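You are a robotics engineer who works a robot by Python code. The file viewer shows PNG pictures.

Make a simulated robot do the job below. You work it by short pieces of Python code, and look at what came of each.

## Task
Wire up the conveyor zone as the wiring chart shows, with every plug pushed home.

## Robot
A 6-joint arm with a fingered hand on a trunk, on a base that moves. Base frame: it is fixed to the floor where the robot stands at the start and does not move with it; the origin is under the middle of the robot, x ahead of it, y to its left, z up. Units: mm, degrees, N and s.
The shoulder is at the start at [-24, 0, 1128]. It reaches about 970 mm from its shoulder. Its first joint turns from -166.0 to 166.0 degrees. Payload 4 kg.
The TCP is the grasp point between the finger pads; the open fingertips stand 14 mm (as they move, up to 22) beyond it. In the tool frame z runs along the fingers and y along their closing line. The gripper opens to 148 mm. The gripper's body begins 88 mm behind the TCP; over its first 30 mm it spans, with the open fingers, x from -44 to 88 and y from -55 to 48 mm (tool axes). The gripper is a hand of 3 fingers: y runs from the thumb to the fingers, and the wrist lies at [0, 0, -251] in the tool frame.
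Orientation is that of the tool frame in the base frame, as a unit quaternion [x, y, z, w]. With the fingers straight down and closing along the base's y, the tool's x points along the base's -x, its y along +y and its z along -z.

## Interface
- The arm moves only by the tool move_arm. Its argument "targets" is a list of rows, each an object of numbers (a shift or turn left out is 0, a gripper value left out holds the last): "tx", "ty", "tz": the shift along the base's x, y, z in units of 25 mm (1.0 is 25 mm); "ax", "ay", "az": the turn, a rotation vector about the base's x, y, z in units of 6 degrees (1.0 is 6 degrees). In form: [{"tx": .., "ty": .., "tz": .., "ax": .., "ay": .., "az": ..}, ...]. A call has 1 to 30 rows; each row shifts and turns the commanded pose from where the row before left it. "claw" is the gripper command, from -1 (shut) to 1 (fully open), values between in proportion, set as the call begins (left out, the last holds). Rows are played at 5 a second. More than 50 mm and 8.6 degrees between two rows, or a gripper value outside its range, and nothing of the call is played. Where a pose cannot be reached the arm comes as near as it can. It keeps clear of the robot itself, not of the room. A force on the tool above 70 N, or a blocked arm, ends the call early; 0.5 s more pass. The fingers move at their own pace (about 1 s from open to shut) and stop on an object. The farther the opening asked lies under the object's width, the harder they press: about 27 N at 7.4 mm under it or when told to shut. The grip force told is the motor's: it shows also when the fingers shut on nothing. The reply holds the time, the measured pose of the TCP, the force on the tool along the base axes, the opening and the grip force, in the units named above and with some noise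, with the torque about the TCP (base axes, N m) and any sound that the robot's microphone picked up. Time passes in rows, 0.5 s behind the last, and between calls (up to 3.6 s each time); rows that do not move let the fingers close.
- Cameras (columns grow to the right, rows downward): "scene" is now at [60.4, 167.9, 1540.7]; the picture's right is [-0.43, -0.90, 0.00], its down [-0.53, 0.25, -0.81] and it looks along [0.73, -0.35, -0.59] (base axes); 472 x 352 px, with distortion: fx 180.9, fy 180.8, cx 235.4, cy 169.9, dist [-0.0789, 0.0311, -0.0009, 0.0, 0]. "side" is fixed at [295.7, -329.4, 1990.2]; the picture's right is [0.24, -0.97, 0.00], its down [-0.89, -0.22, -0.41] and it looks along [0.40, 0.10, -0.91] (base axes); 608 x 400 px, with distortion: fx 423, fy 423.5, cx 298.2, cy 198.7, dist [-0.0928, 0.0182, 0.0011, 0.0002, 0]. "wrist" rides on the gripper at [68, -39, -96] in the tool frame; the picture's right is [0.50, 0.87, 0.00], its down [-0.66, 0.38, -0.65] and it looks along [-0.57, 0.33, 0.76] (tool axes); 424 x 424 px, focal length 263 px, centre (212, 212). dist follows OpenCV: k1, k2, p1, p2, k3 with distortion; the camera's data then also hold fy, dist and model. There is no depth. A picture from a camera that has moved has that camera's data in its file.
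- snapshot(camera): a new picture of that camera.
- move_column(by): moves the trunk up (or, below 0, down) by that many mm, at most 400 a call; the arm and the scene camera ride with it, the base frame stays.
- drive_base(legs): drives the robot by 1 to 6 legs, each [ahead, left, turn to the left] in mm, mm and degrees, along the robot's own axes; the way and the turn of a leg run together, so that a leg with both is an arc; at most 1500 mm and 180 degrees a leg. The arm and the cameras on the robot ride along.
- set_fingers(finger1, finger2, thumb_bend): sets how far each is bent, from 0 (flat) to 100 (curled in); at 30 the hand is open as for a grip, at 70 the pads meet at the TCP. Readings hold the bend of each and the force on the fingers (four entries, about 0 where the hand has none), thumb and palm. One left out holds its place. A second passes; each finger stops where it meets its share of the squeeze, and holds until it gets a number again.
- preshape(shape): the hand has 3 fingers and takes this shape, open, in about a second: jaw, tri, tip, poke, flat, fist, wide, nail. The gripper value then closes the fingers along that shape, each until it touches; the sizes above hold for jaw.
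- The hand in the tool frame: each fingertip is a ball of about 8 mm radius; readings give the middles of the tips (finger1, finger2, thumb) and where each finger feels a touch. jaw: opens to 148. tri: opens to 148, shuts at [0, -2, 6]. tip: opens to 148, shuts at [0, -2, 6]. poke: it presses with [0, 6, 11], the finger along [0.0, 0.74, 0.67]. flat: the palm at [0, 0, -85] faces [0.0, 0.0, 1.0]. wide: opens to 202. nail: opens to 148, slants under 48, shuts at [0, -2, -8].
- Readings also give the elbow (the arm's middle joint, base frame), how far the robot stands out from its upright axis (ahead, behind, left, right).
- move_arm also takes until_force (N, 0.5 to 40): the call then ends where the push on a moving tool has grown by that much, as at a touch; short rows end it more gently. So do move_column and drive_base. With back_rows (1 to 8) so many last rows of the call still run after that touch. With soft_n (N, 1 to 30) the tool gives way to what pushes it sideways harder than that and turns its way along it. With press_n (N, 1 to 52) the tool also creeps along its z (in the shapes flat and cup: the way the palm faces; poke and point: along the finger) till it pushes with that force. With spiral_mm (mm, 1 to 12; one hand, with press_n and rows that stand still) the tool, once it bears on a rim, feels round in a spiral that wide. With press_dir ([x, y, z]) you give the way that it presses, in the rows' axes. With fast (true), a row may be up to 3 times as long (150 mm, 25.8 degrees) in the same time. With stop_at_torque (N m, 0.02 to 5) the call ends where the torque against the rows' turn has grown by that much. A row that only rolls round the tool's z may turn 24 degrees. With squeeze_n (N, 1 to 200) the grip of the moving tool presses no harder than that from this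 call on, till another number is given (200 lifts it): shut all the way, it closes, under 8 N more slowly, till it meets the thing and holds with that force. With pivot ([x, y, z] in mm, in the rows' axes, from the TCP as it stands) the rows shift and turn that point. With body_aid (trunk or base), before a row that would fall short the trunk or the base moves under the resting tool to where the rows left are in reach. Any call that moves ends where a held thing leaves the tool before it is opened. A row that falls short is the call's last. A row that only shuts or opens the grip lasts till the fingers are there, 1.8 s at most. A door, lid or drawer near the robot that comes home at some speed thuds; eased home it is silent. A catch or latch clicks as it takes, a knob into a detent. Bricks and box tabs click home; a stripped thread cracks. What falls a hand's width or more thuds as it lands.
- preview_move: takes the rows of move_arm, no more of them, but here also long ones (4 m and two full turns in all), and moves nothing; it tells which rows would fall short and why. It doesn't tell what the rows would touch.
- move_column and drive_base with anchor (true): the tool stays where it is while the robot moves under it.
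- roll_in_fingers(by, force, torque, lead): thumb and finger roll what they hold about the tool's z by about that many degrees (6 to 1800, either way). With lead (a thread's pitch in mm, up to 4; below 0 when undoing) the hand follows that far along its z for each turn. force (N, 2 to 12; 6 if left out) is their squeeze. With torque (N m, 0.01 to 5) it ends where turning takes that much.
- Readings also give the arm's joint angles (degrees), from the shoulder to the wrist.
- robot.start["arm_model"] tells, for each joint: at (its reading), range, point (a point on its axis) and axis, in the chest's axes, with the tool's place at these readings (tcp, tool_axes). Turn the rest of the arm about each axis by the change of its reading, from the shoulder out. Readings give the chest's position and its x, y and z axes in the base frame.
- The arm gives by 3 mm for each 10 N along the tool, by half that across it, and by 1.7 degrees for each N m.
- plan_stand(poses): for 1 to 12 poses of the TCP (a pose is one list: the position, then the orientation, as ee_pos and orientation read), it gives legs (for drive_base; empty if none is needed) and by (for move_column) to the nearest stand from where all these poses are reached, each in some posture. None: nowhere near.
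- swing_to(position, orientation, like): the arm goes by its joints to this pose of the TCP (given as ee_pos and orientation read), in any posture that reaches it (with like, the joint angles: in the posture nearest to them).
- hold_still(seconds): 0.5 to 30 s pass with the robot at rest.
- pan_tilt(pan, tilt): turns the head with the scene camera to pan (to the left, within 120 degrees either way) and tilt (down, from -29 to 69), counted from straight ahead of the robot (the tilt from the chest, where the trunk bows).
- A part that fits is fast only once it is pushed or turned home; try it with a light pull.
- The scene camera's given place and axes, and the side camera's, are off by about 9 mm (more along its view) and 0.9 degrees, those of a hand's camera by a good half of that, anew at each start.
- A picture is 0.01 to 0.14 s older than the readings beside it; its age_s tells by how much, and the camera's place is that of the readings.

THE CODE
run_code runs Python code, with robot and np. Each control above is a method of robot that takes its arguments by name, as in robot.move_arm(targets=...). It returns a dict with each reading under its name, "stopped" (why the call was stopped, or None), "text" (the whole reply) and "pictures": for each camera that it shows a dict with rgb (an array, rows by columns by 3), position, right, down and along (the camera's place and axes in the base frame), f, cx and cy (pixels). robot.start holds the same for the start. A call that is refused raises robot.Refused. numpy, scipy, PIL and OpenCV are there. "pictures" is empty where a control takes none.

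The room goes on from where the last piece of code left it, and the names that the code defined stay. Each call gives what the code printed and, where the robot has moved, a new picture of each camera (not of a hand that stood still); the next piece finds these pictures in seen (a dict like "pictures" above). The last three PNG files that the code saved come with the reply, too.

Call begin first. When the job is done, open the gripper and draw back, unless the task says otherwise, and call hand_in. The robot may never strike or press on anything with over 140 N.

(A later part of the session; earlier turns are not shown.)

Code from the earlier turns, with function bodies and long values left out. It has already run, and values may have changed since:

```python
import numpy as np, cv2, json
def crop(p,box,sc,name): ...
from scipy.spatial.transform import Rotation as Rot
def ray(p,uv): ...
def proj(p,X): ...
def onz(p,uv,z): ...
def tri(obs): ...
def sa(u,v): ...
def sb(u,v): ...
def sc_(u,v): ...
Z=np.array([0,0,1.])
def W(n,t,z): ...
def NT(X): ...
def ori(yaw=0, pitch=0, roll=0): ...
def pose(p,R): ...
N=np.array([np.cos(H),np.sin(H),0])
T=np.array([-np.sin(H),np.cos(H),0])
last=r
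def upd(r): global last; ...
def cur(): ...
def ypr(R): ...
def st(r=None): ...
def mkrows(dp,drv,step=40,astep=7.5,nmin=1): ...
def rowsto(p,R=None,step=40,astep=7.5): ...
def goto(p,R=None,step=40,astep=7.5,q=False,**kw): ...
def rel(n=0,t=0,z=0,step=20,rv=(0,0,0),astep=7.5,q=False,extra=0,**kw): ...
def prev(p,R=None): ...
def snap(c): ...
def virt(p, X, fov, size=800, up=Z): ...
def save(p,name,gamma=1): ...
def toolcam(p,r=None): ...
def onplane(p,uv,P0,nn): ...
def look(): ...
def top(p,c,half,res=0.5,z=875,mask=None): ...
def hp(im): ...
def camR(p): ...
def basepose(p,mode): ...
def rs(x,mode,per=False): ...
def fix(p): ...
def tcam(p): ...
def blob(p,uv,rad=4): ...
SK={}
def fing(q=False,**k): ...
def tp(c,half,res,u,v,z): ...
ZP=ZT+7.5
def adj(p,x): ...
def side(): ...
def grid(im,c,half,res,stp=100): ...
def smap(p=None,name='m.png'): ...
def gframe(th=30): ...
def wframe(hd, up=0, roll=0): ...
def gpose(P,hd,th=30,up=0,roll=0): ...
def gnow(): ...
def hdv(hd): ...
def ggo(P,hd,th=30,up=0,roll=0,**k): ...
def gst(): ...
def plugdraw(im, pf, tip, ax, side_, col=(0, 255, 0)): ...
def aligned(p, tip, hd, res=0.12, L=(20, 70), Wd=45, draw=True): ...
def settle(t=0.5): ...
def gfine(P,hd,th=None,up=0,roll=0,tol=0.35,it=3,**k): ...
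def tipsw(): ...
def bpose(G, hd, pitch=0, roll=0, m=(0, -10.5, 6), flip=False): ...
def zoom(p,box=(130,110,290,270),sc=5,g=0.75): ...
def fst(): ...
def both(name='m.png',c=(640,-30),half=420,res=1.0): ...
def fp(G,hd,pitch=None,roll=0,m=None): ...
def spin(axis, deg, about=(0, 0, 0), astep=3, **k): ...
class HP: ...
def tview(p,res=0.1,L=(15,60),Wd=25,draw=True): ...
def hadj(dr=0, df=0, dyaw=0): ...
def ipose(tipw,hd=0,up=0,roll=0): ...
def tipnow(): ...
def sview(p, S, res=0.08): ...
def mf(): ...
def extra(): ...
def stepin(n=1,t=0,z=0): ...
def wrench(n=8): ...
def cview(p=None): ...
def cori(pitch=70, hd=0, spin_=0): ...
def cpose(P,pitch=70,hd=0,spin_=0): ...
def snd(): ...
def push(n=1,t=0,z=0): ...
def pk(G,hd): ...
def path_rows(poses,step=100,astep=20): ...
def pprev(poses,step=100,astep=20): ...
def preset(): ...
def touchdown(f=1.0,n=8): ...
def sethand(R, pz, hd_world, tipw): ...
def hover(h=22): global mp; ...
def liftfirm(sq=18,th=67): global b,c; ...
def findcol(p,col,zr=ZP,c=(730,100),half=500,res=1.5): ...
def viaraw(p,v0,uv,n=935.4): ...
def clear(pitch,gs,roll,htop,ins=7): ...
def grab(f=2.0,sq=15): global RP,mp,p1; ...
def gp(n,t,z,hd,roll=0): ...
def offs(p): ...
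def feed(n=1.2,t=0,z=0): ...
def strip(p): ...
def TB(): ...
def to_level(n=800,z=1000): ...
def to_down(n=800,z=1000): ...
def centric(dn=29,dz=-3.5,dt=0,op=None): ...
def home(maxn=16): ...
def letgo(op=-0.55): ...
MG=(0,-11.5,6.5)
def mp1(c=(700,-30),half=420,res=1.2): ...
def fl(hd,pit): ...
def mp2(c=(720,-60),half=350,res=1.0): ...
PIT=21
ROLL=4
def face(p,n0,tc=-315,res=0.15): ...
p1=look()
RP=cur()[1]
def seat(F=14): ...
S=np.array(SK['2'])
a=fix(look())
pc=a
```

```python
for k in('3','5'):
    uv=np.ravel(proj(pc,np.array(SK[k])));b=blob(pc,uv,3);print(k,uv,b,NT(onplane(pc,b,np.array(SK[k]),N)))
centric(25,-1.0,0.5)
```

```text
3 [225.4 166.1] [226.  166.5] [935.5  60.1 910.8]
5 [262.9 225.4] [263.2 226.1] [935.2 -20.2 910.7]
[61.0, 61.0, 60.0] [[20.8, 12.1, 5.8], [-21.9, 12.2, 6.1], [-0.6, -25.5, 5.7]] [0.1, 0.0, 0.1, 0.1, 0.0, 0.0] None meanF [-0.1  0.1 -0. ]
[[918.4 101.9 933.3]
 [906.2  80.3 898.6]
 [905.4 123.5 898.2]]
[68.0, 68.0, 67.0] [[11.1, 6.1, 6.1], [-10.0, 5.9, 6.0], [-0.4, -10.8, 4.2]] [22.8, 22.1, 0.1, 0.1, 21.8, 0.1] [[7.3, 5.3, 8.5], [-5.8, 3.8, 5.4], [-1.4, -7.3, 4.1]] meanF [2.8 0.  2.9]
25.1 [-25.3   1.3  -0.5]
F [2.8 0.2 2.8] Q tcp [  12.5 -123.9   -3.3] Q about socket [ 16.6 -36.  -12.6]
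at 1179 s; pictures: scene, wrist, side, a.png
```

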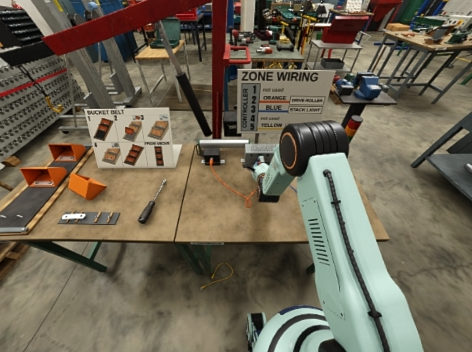

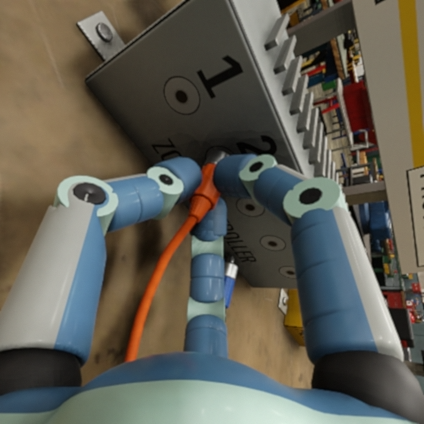

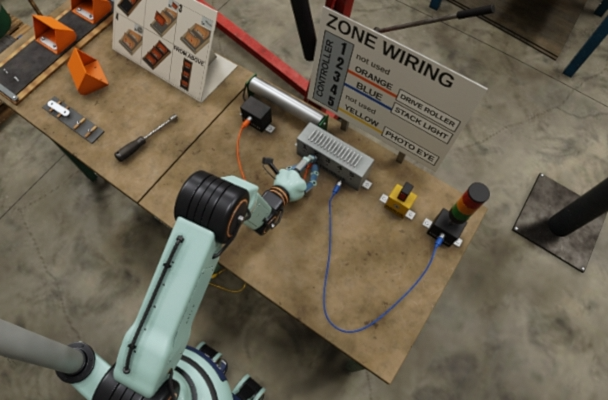

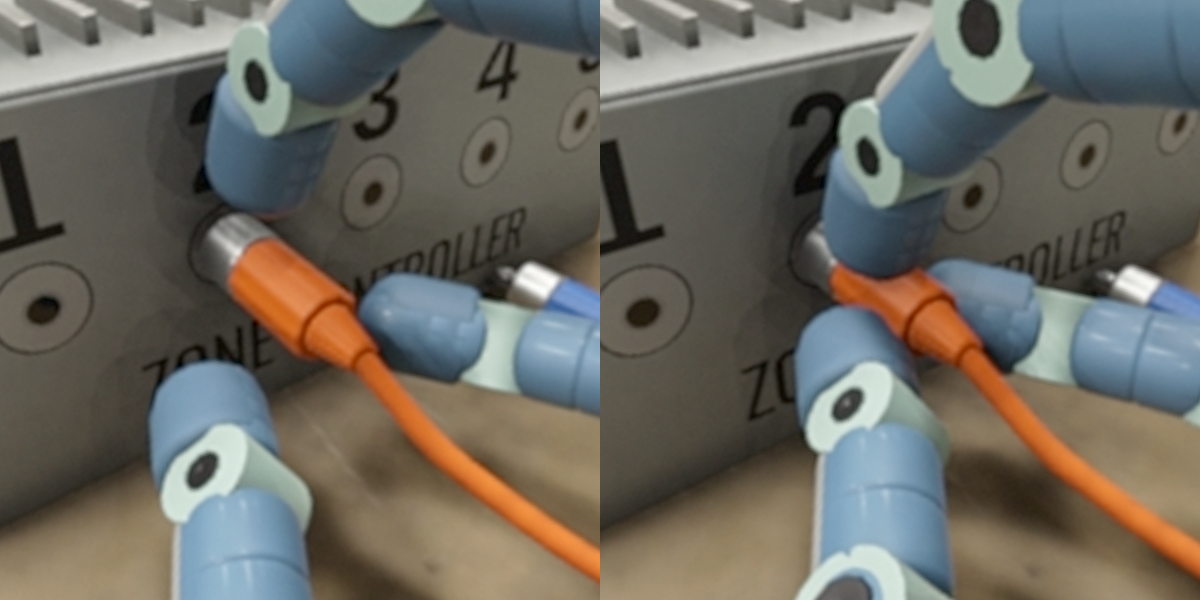

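```python
seat(16);letgo()
if to_down():
    goto(W(865,75,985),fl(0,10),step=20,astep=4,q=True);settle()
    a=fix(look());i1=aligned(a,np.array(SK['2'])+N*10,0)[0]
    tip=W(934,6,ZP);hd=5
    goto(W(865,-20,985),fl(0,10),step=20,astep=4,q=True);settle()
    a=fix(look());i2,mp=aligned(a,tip,hd)
    save(np.hstack([i1,i2]),'a.png')
```

```text
F [-1.9 -0.1  1. ] tcp [905.9 102.4 912.4] tips [910.5 101.8 911.1] ff [22.4, 24.2, 23.7] []
F [-7.   0.2  2.1] tcp [906.2 102.5 912.5] tips [910.6 102.1 910.8] ff [24.2, 24.6, 24.4] []
F [-8.6  0.   0.9] tcp [906.4 101.8 912.9] tips [910.8 101.4 911.2] ff [23.2, 25.1, 24.7] []
F [-11.5  -0.1   0.2] tcp [906.7 101.9 913. ] tips [911.4 101.7 911.3] ff [23.4, 26.0, 25.3] []
F [-15.1  -0.2   0.4] tcp [906.2 101.7 912.8] tips [910.9 101.4 911.2] ff [24.6, 26.7, 25.4] []
F [-19.5  -0.1   0.8] tcp [906.7 101.7 912.9] tips [911.4 101.4 911.3] ff [25.6, 26.6, 26.8] []
F [-16.1   0.    0.5] tcp [906.6 101.8 912.9] tips [911.2 101.4 911.3] ff [24.9, 26.5, 26.7] []
F [-11.3  -0.2   0.7] tcp [906.4 101.7 912.8] tips [911.  101.3 911.2] ff [24.4, 26.0, 26.1] []
F [-6.7  0.   0.5] tcp [906.1 101.7 912.7] tips [910.7 101.3 911.1] ff [24.2, 25.6, 25.6] []
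F [-4.7 -0.4  1.9] tcp [905.9 101.7 912.5] tips [910.6 101.4 910.9] ff [24.9, 25.3, 24.8] []
F [-0.9 -0.2  0.1] tcp [907.1 102.1 913.8] tips [911.8 102.1 911.7] ff [16.2, 17.2, 17.2] []
[61.0, 61.0, 61.0] [[22.0, 12.1, 5.5], [-21.8, 12.0, 5.6], [0.1, -24.6, 5.5]] [0.1, 0.0, 0.1, 0.1, 0.1, 0.0] None meanF [-0.3 -0.2  0.3]
[]
[0.4, 25.7, 0.0, 108.5, 0.6, 15.6, 59.2]
at 1210 s; pictures: scene, wrist, side, a.png
```

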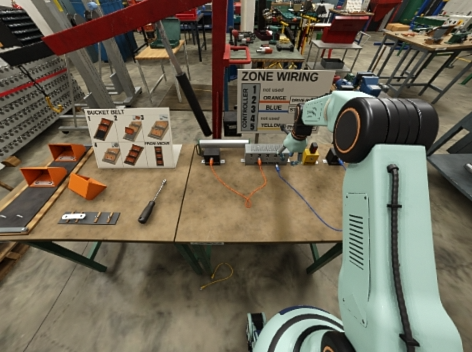

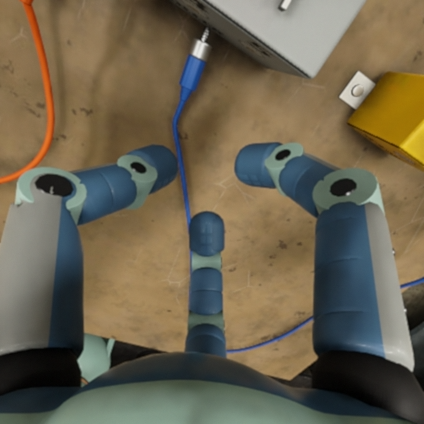

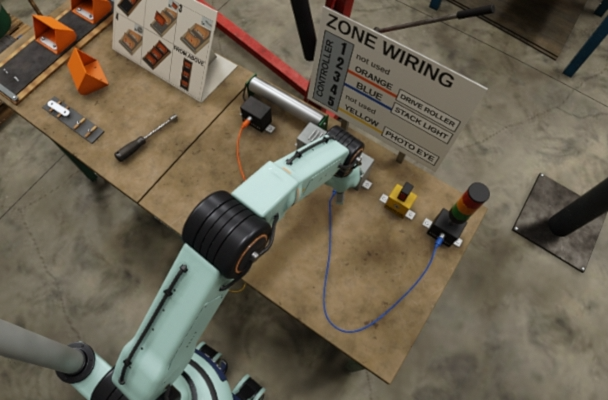

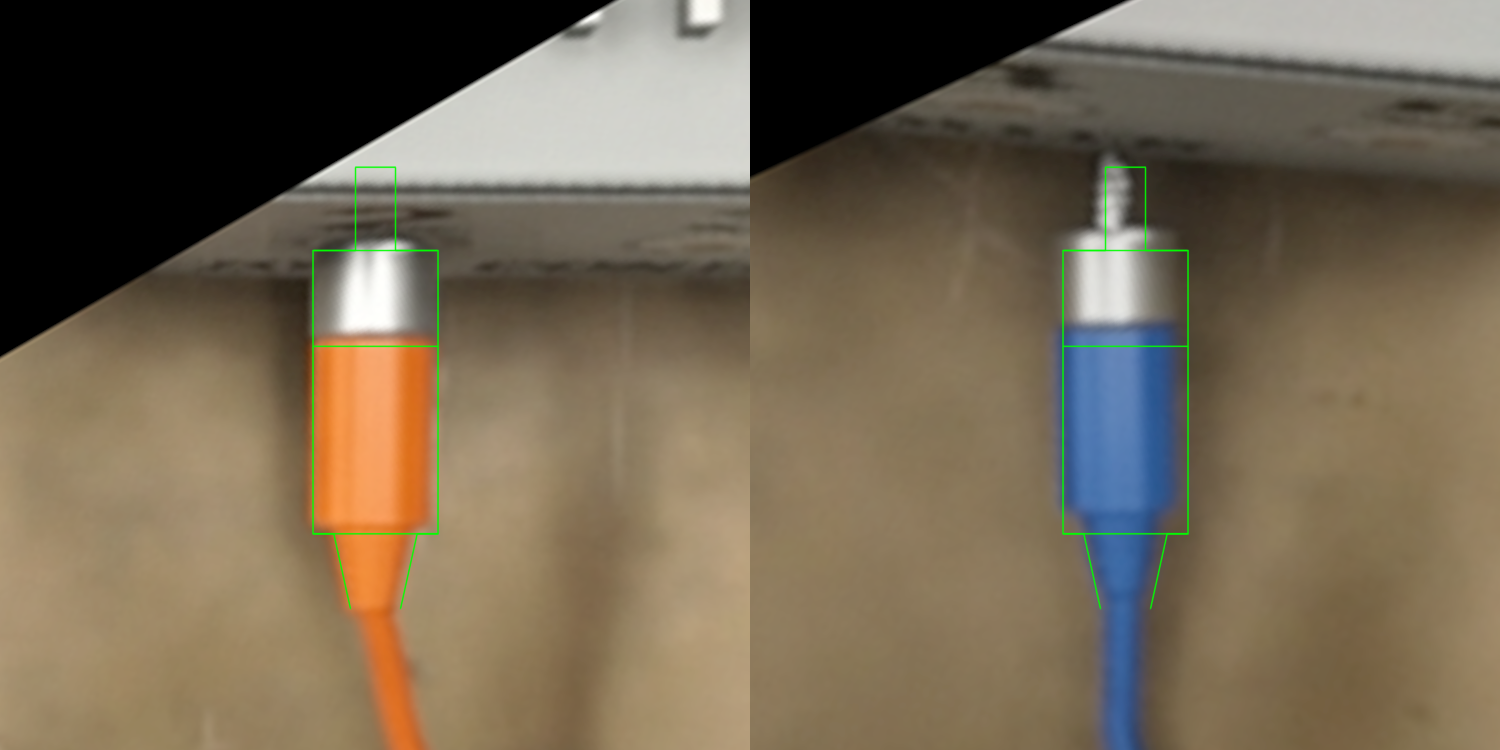

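```python
tip=mp(362,152);hd=6;print(NT(tip))
YO=0
def pk(G,hd):
    R=Rot.from_euler('z',YO,degrees=True)*Rot.from_rotvec(hdv(hd)*ROLL,degrees=True)*ori(hd,PIT)*Rot.from_euler('z',180,degrees=True)
    return G-R.apply(MG),R
goto(W(800,0,990),fl(5,25),step=20,astep=4,q=True)
upd(robot.preshape(shape='jaw'));upd(robot.move_arm(targets=[dict(tx=0.)]*3,claw=-0.5));preset()
PIT=25;ROLL=4;GS=31;YO=5
goto(*pk(tip-hdv(hd)*(GS+25)+Z*50,hd),step=15,astep=4,q=True)
goto(*pk(tip-hdv(hd)*(GS)+Z*35,hd),step=5,astep=4,until_force=3,q=True)
hover(18)
```

```text
[935.6   7.7 868.8]
{'finger1': 71, 'finger2': 71, 'thumb_bend': 60} [70.0, 70.0, 60.0] [[7.4, 3.2, 5.5], [-6.4, 3.9, 6.4], [0.4, -25.4, 6.0]] d 29.4 [0.0, 0.1, 0.0, 0.1, 0.0, 0.0] 0.1
[[912.7  -7.5 890.1]
 [900.8 -10.  883.4]
 [901.2  19.6 888.8]] [5.9, 49.8, 0.0, 81.9, 29.4, 23.0, 49.0] None
at 1224 s; pictures: scene, wrist, side, a.png
```

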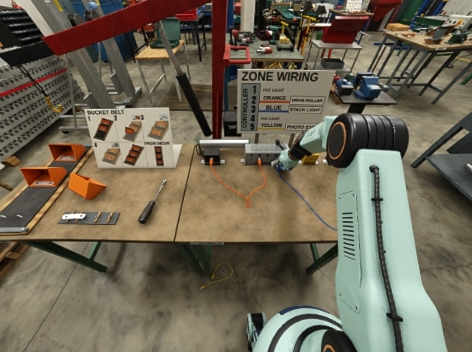

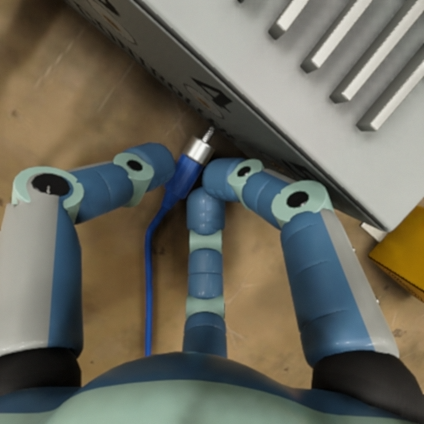

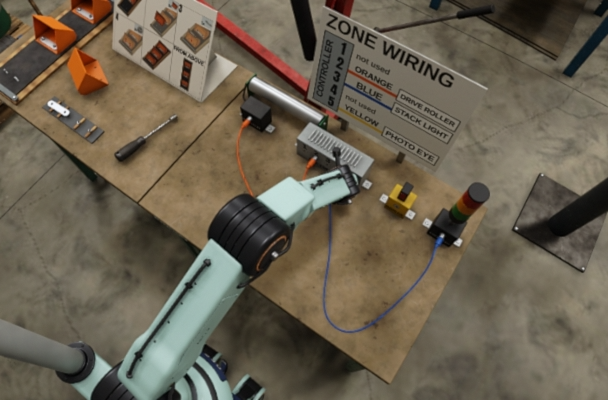

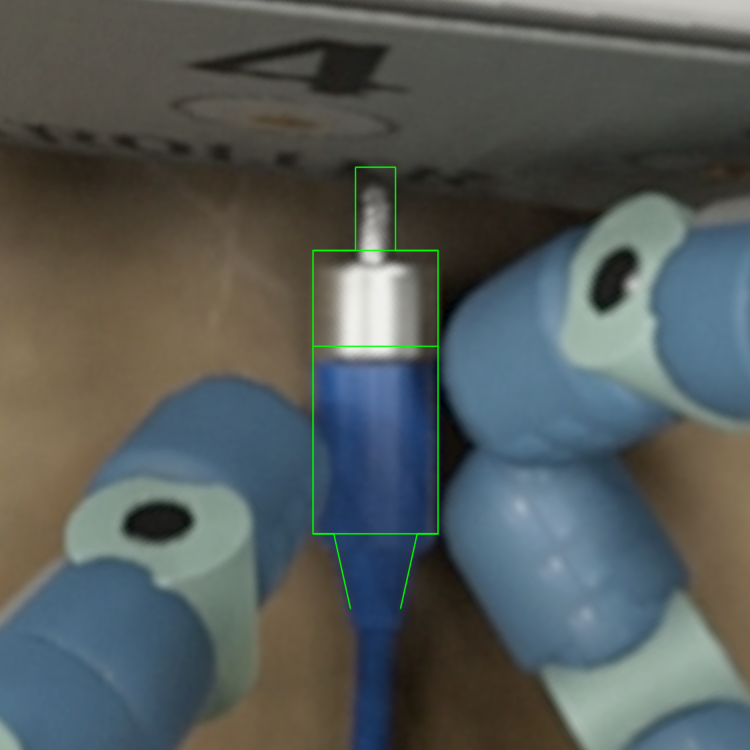

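```python
tip=mp(373,183);hd=6.3;GS=30.5;grab(2.5,15)
```

```text
[70.0, 71.0, 60.0] [[8.4, 3.5, 5.5], [-4.9, 2.9, 4.1], [0.4, -25.4, 6.0]] [0.0, 4.2, 0.0, 0.0, 0.0, 0.1] [None, [-3.1, 0.6, 9.3], None] meanF [ 0.2 -0.3  2.5]
[[912.9  -8.  872.2]
 [900.3  -9.6 867.9]
 [900.2  19.1 870.4]]
[70.0, 71.0, 61.0] [[8.0, 2.7, 6.2], [-5.1, 3.8, 3.9], [0.1, -22.4, 5.3]] [0.1, 7.1, 0.0, 0.1, 3.4, 0.0] [None, [-3.4, 0.5, 7.3], [-1.2, -16.1, 7.4]] meanF [-0.   0.   1.7]
[70.0, 71.0, 65.0] [[8.6, 5.0, 5.9], [-4.6, 5.0, 5.2], [-0.4, -19.4, 7.1]] [0.1, 8.0, 0.0, 0.0, 10.8, 0.0] [None, [-4.3, 1.0, 5.5], [-0.5, -14.2, 8.0]] meanF [-1.6  2.7  3.4]
[70.0, 71.0, 64.0] [[7.9, 3.8, 6.5], [-5.1, 3.1, 4.0], [-0.4, -20.2, 7.1]] [0.1, 10.7, 0.0, 0.0, 12.5, 0.1] [None, [-3.8, 0.0, 5.1], [0.5, -14.8, 7.5]] meanF [-1.4  1.4  2.6]
[[913.8  -7.4 872.3]
 [901.1  -9.  869.2]
 [901.9  14.9 870.1]]
t 1238.2 ntz [903.4  -5.8 875.2] ypr [-168.5  -24.8   -4.2] F [-1.2  1.8  2.7] Tq [ 39. -17.  50.] w 10.1 gf 11.6 stop None {'touch': [None, [-4.8, 0.3, 5.2], [-0.8, -15.6, 6.7]]}
at 1238 s; pictures: scene, wrist, side, a.png
```

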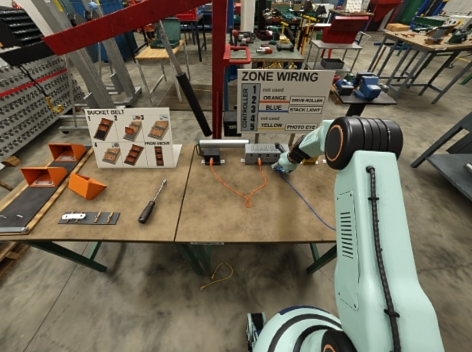

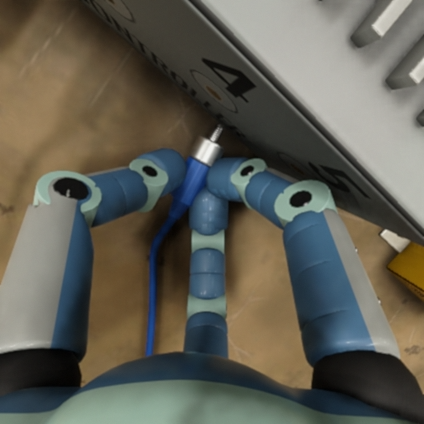

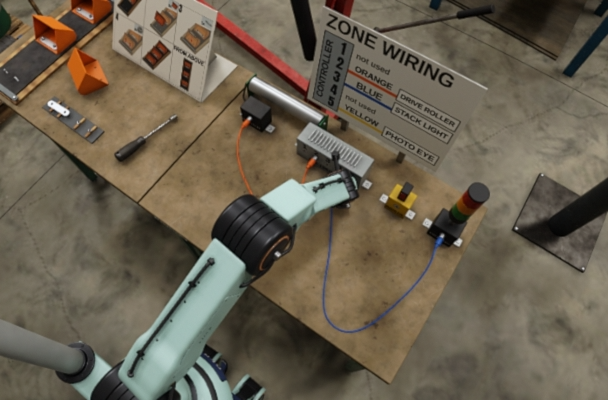

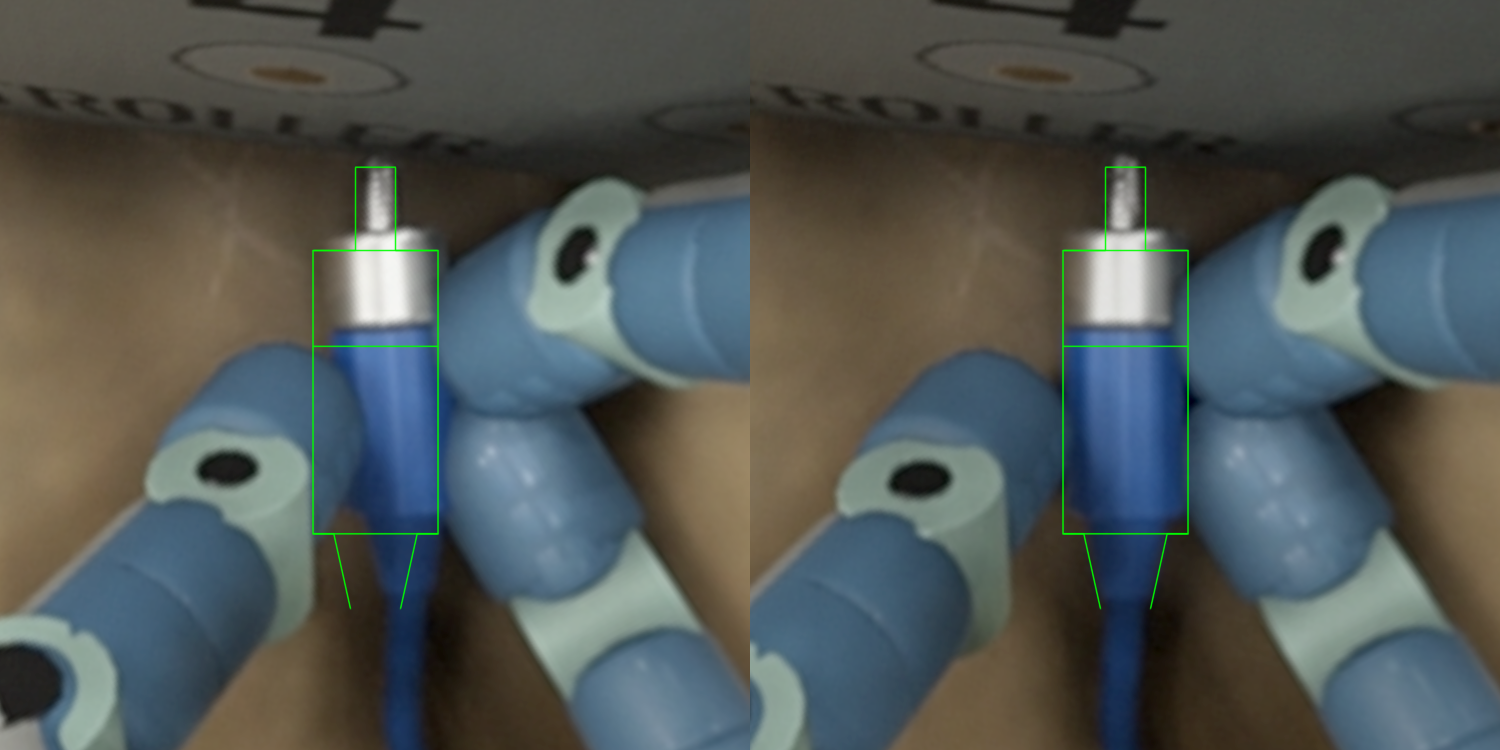

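```python
sethand(RP,p1['ee'],9.9,mp(376,153))
ims=[]
for d in[(0.3,1.0,1.2),(0.5,1.5,0),(0.3,1.5,0)]:
    p=feed(*d);ims.append(tview(p))
    if last['finger forces'][0]>2:break
save(np.hstack(ims),'a.png');fst()
```

```text
F [-2.4  0.8  0.1] off [ -0.1 -94.  -42.2] ff [0.1, 11.1, 11.6] [None, [-3.5, 0.6, 5.5], [0.3, -14.5, 7.0]] []
F [-2.5  0.1  0.2] off [  0.2 -93.9 -41. ] ff [0.0, 11.2, 11.2] [None, [-3.8, 0.4, 5.3], [-0.8, -13.4, 6.8]] []
F [-5.6 -1.   2. ] off [  0.2 -91.9 -41.3] ff [0.0, 12.0, 11.4] [None, [-4.4, 0.3, 6.2], [-0.6, -14.1, 7.2]] []
[70.0, 71.0, 65.0] [[7.3, 4.8, 5.7], [-6.0, 4.0, 4.4], [-0.4, -19.4, 5.7]] [0.0, 12.0, 0.0, 0.1, 11.4, 0.0] [None, [-4.4, 0.3, 6.2], [-0.6, -14.1, 7.2]] meanF [-5.6 -1.   2. ]
at 1243 s; pictures: scene, wrist, side, a.png
```

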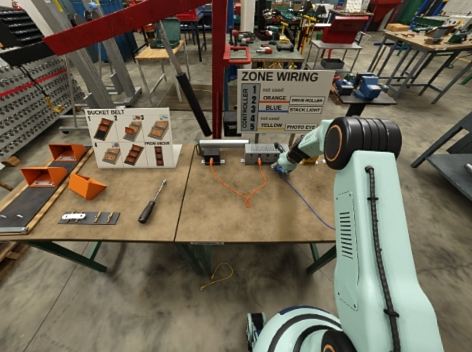

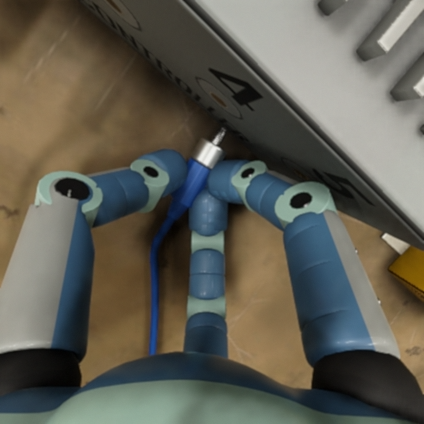

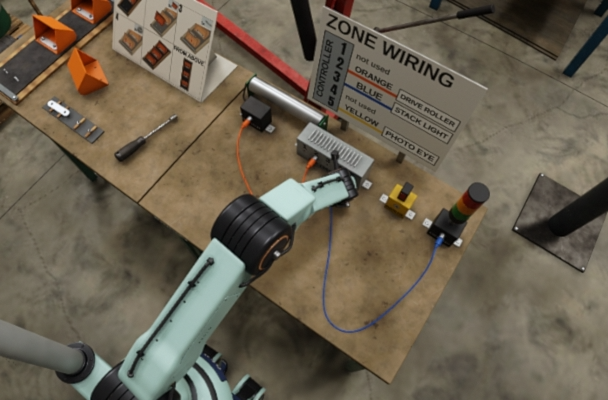

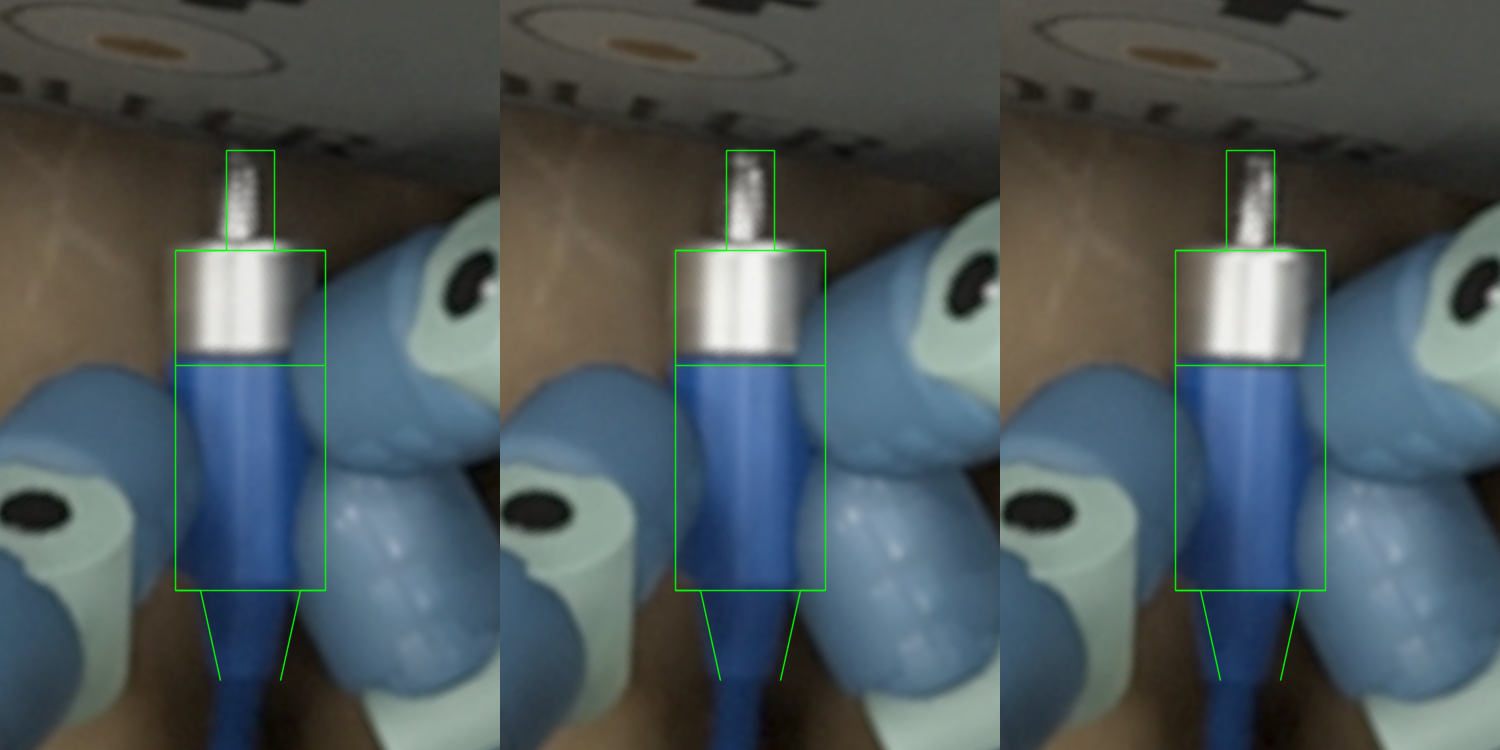

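```python
rel(n=-3,t=-1,step=1,q=True);rel(n=-12,z=6,step=2,q=True);settle();fst()
p=look();save(tview(p),'a.png')
SK['3']=W(935.3,60.4,910.7);S=SK['3']
for rl in(0,-10):
    P_,R_=ipose(S+N*4,0,0,rl);print(rl,ypr(R_),[NT(P_+R_.apply(x)) for x in([0,-19,6],[0,-45,-15],[0,-62,-45],[68,-39,-96])])
```

```text
[70.0, 71.0, 65.0] [[7.3, 4.8, 5.7], [-6.0, 4.0, 4.4], [0.1, -18.9, 7.1]] [0.1, 10.8, 0.0, 0.0, 11.0, 0.0] [None, [-3.1, 0.2, 5.2], [-0.6, -13.6, 7.2]] meanF [-0.2  0.2 -0.3]
0 [-178.4  -24.8   -4.2] [array([907.5,  71.9, 913. ]), array([898. ,  96.2, 933.9]), array([885. , 110.8, 962.3]), array([ 926.1,   83.6, 1035.3])]
-10 [-178.4  -24.5    5.8] [array([907.5,  72.1, 911. ]), array([898. ,  99.6, 927.4]), array([885. , 119. , 952.8]), array([ 926.1,  104.8, 1029.4])]
at 1246 s; pictures: scene, wrist, side, a.png
```

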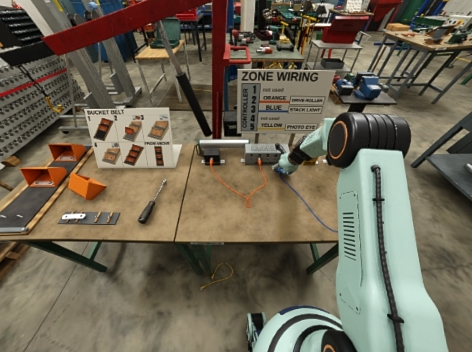

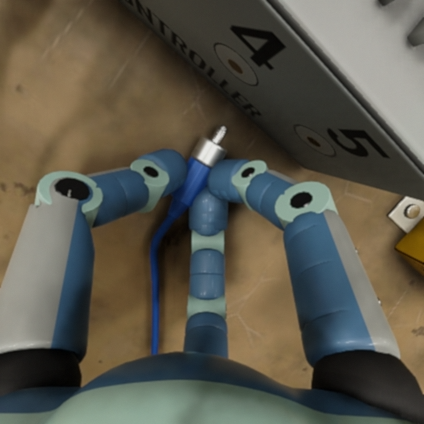

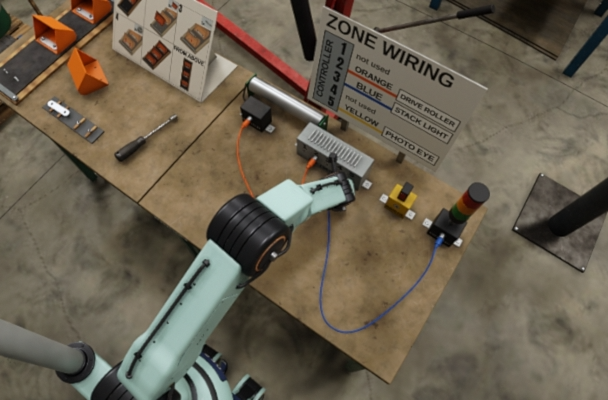

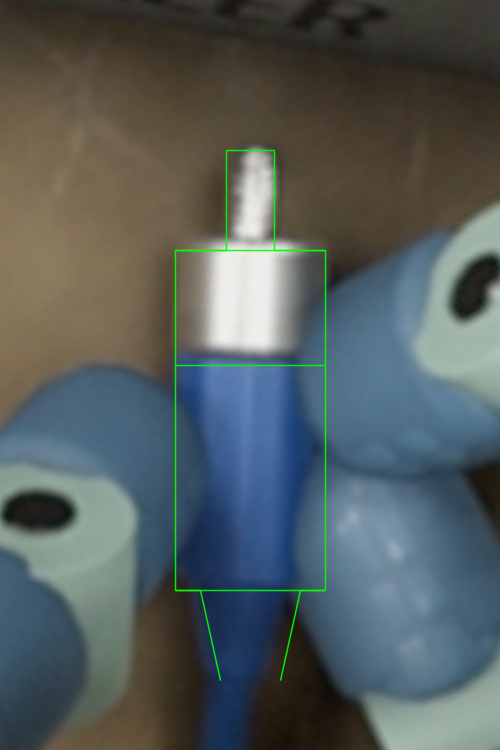

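```python
hadj(0.4,0.6,2.2)
goto(*ipose(S-N*25-T*20-Z*5,2,0,8),step=5,astep=2,q=True);fst()
goto(*ipose(S-N*14,0,0,12),step=4,astep=2,until_force=3,q=True);settle();fst()
p=look();print(offs(p));save(np.hstack([sview(p,S),cv2.resize(tview(p),(500,750))]),'a.png')
```

```text
[70.0, 71.0, 65.0] [[7.3, 4.8, 5.7], [-6.0, 4.0, 4.4], [0.1, -18.9, 7.1]] [0.0, 10.8, 0.0, 0.1, 10.9, 0.1] [None, [-3.3, 0.1, 5.0], [-1.1, -14.1, 7.1]] meanF None
[70.0, 71.0, 65.0] [[7.3, 4.8, 5.7], [-6.0, 4.0, 4.4], [0.1, -18.9, 7.1]] [0.1, 10.8, 0.0, 0.0, 10.9, 0.0] [None, [-4.1, -0.7, 4.8], [-1.2, -14.0, 6.8]] meanF [0.2 0.2 0. ]
(array([-12.6,  -3.1,  -2.1]), array([-13.6,  -1.6,  -1.8]))
at 1251 s; pictures: scene, wrist, side, a.png
```

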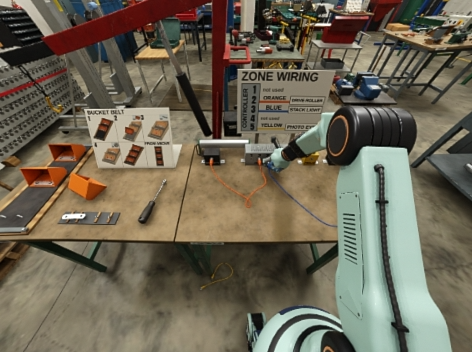

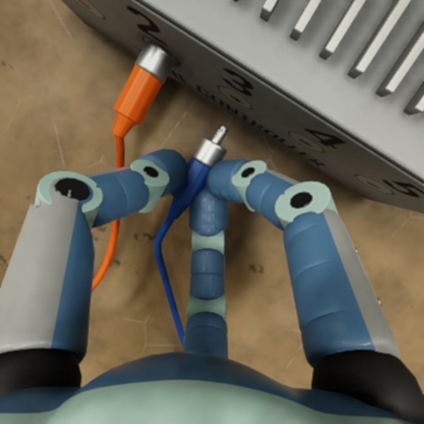

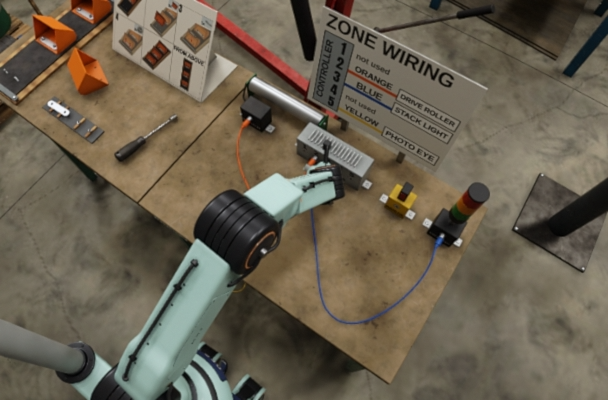

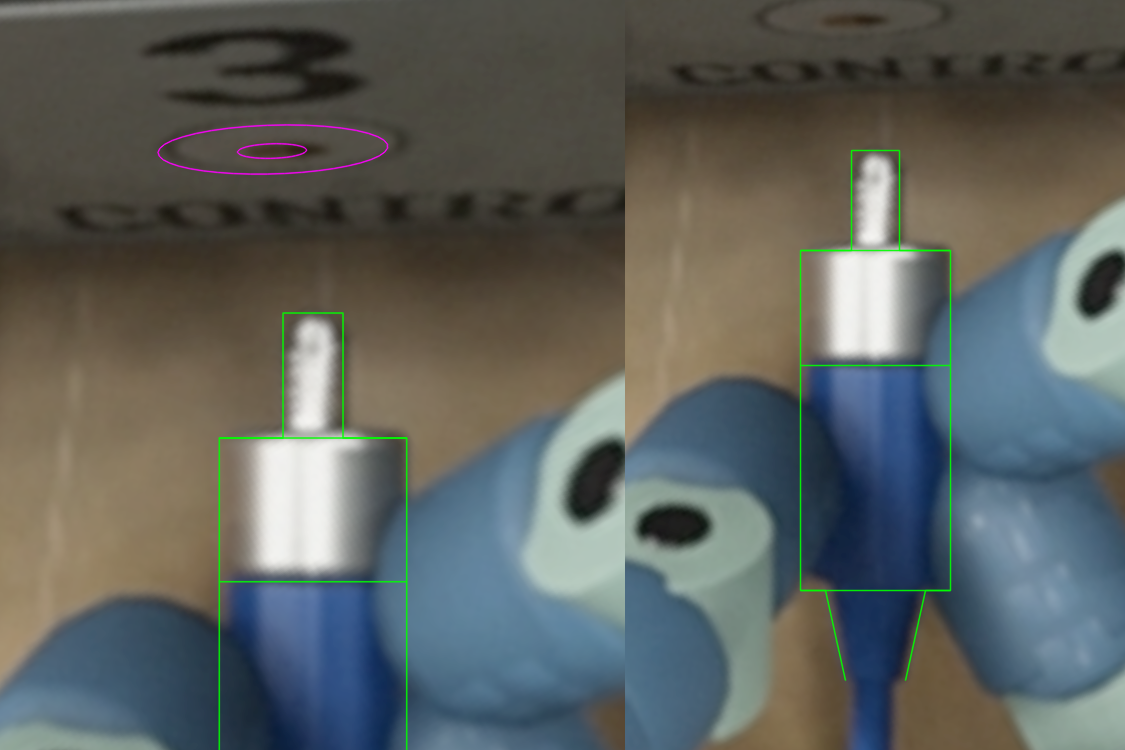

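```python
rel(n=8,t=2.1,z=2.2,step=2,until_force=3,q=True);settle();fst()
p=look();print(offs(p),mf());p=look();print(offs(p));save(sview(p,S),'a.png')
```

```text
[70.0, 71.0, 65.0] [[7.3, 4.8, 5.7], [-6.0, 4.0, 4.4], [0.1, -18.9, 7.1]] [0.0, 10.8, 0.1, 0.0, 10.9, 0.0] [None, [-3.9, 0.4, 4.9], [-1.0, -13.7, 7.3]] meanF [ 0.1 -0.1 -0.5]
(array([-5.5, -0.7,  0.4]), array([-5.1,  1.3,  0.8])) [ 0.1 -0.  -0.1]
(array([-5.5, -0.7,  0.4]), array([-5.1,  1.3,  0.8]))
at 1255 s; pictures: scene, wrist, side, a.png
```

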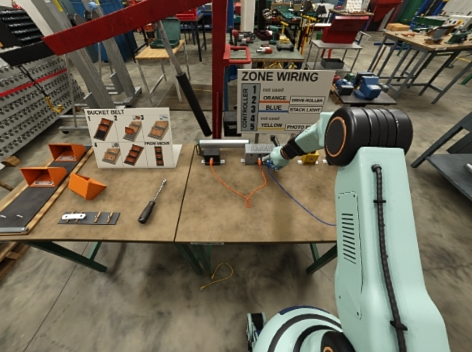

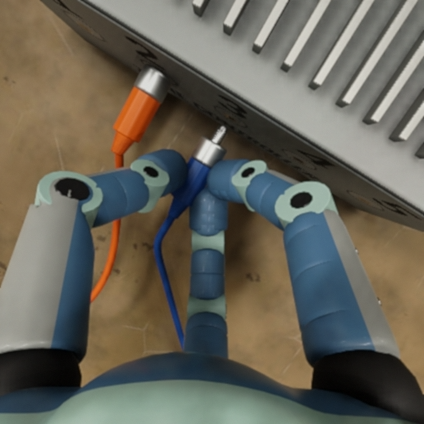

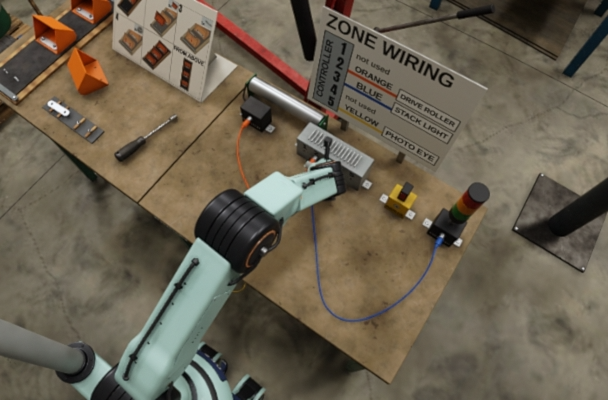

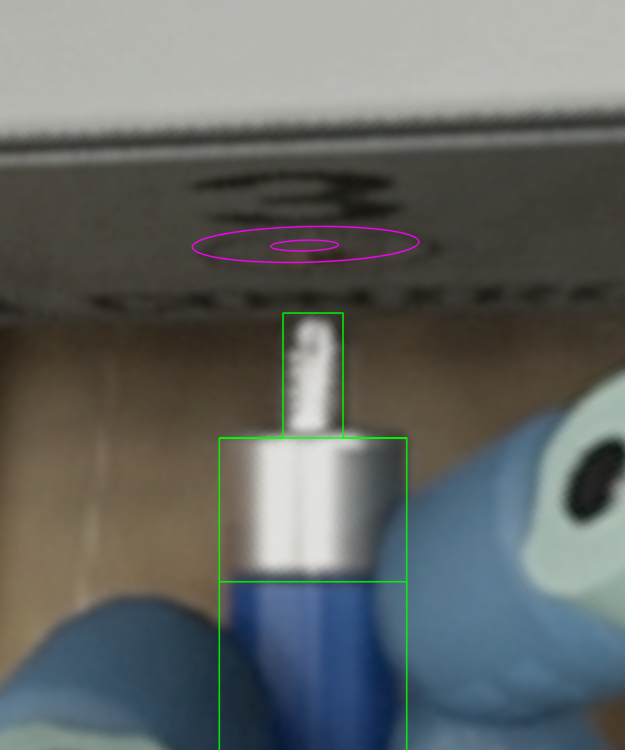

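```python
ims=[]
p=feed(3.5);ims.append(strip(p))
for i in range(9):
    p=feed(1.2);ims.append(strip(p))
    if mf()[0]<-6.3 or np.hypot(*mf()[1:])>3 or snd():break
save(np.hstack(ims[-6:]),'a.png');fst()
```

```text
F [-0.4 -0.1 -0.2] off [-2.9 -0.1  1.6] ff [0.1, 10.8, 10.9] [None, [-3.8, 0.6, 5.0], [-0.7, -13.7, 7.0]] []
F [-0.3  0.1 -0.1] off [-1.2 -0.8  1.2] ff [0.0, 10.8, 10.9] [None, [-4.7, 0.2, 6.0], [-0.9, -14.1, 7.6]] []
F [ 0.2 -0.2 -0.3] off [-0.4 -0.1  0.8] ff [0.1, 7.1, 7.0] [None, [-4.1, 0.4, 4.8], [-0.9, -15.1, 7.5]] []
F [-0.4  0.5 -0.1] off [ 1.  -0.   0.9] ff [0.0, 9.0, 9.2] [None, [-5.0, 2.6, 6.9], [-1.0, -13.3, 6.9]] []
F [-2.4  0.7 -0.1] off [1.4 0.2 1.1] ff [0.0, 8.4, 9.4] [None, [-5.0, 2.0, 6.5], [-1.4, -12.5, 6.7]] []
F [-3.9  0.8  0.3] off [2.8 1.8 1.4] ff [0.0, 8.2, 9.4] [None, [-5.7, 2.1, 6.0], [-0.4, -11.8, 6.9]] []
F [-5.3  0.6  0. ] off [4.3 1.1 1.2] ff [0.0, 8.0, 9.3] [None, [-6.0, 2.4, 6.1], [-1.9, -12.1, 6.9]] []
F [-4.5 -0.5  0.1] off [6.8 0.8 1.4] ff [9.9, 4.1, 9.0] [[4.3, -0.2, 10.9], [-6.1, -0.9, 6.0], [-0.5, -15.3, 8.9]] []
F [-2.9 -0.5 -0.8] off [5.6 0.7 0.8] ff [8.7, 6.9, 10.5] [[3.5, 0.6, 10.5], [-7.1, 0.6, 6.0], [-1.1, -13.9, 7.3]] []
F [-5.1  0.1 -0.6] off [5.9 0.7 0.6] ff [8.3, 7.0, 10.6] [[3.0, 0.9, 10.9], [-6.8, 0.0, 6.4], [-0.9, -14.7, 7.4]] []
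[71.0, 70.0, 63.0] [[3.3, 5.1, 4.2], [-9.6, 3.9, 5.0], [0.0, -19.4, 5.1]] [8.3, 7.0, 0.0, 0.1, 10.6, 0.0] [[3.0, 0.9, 10.9], [-6.8, 0.0, 6.4], [-0.9, -14.7, 7.4]] meanF [-5.1  0.1 -0.6]
at 1270 s; pictures: scene, wrist, side, a.png
```

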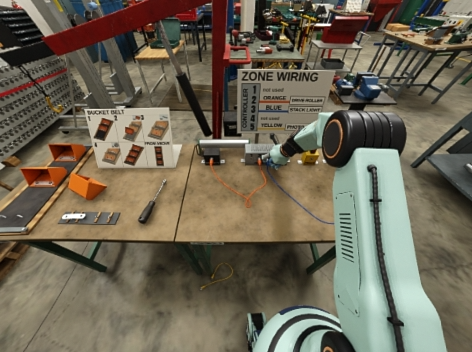

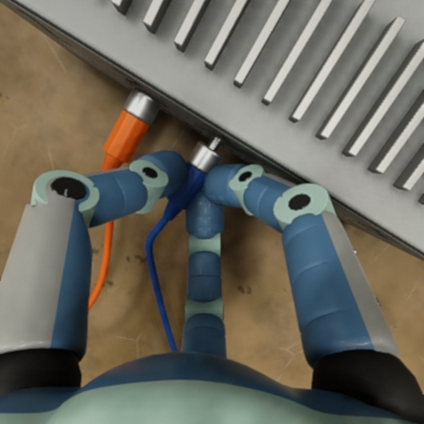

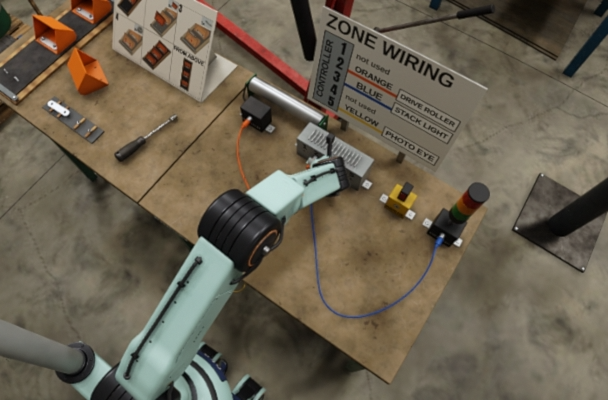

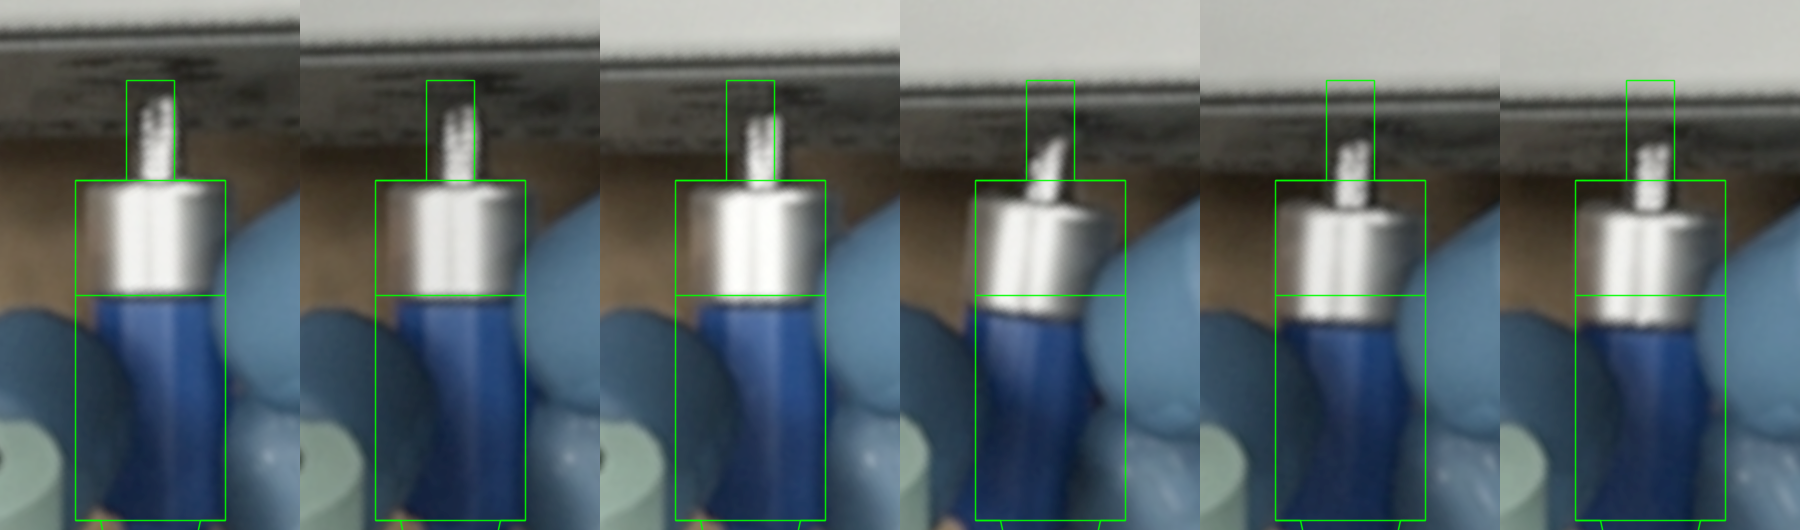

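```python
ims=[]
for i in range(3):
    p=feed(1.0);ims.append(strip(p))
    if mf()[0]<-6.8 or snd():break
for i in range(3):
    p=feed(-1.3)
    if mf()[0]>-3.5:break
ims.append(strip(p))
fing(thumb_bend=61);fst();ims.append(strip(look()))
if last['finger forces'][4]>1: fing(thumb_bend=59.5);fst()
rel(n=-2,t=-2.5,z=4,step=1.5,q=True);rel(n=-6,t=-3,z=16,step=3,until_force=4,q=True);rel(n=-25,z=10,step=8,q=True);settle()
a=fix(look());save(np.hstack(ims),'b.png');save(aligned(a,S+N*4,0)[0],'a.png');st()
```

```text
F [-7.1  0.2 -0.6] off [8.2 1.  0.9] ff [8.4, 6.9, 10.9] [[2.9, 1.1, 10.9], [-7.5, -0.7, 6.1], [-1.0, -14.6, 7.0]] []
F [-4.   0.5 -0.2] off [7.9 0.9 1.3] ff [8.0, 6.9, 10.8] [[3.5, 0.7, 10.8], [-6.8, 0.0, 6.1], [-1.2, -13.6, 7.8]] []
F [-1.4  0.4 -0.5] off [ 8.  -0.1 -0.3] ff [7.7, 6.7, 10.5] [[3.3, 1.5, 11.5], [-6.8, -0.3, 6.3], [-0.7, -13.2, 7.2]] []
{'thumb_bend': 61} [71.0, 71.0, 62.0] [[3.7, 2.8, 3.7], [-7.6, 1.3, 4.2], [0.5, -22.1, 6.7]] d 25.3 [7.7, 4.7, 0.0, 0.0, 6.9, 0.0] 10.1
[71.0, 71.0, 62.0] [[3.7, 2.8, 3.7], [-7.6, 1.3, 4.2], [0.5, -22.1, 6.7]] [7.7, 4.7, 0.0, 0.0, 6.9, 0.0] [[2.4, -1.0, 10.2], [-6.5, -2.3, 4.6], [-1.7, -17.1, 8.3]] meanF [-2.1 -0.6  0.4]
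{'thumb_bend': 59.5} [72.0, 71.0, 60.0] [[3.6, 0.2, 2.4], [-8.5, -3.2, 3.0], [-0.1, -26.5, 6.5]] d 27.3 [6.5, 0.1, 0.1, 0.0, 2.3, 0.1] 5.1
[72.0, 71.0, 60.0] [[3.6, 0.2, 2.4], [-8.5, -3.2, 3.0], [-0.1, -26.5, 6.5]] [6.5, 0.1, 0.1, 0.0, 2.3, 0.1] [[1.8, -3.1, 8.5], None, [-1.2, -21.6, 7.6]] meanF [-1.  -3.7 -0.5]
t 1280.2 ntz [907.5  48.  920.1] ypr [-176.3  -25.7  -15.8] F [-0.3 -1.6  0.1] Tq [ 34.  24. -70.] w 11.3 gf 0.1 stop stopped in row 4: the held thing left the tool; the commanded pose is now the measured one {}
t 1283.8 ntz [876.9  44.3 946. ] ypr [-176.3  -25.7  -15.8] F [-0.5 -0.4 -0.6] Tq [ 26. -11. -10.] w 9.8 gf 0.0 stop None {}
at 1284 s; pictures: scene, wrist, side, b.png, a.png
```

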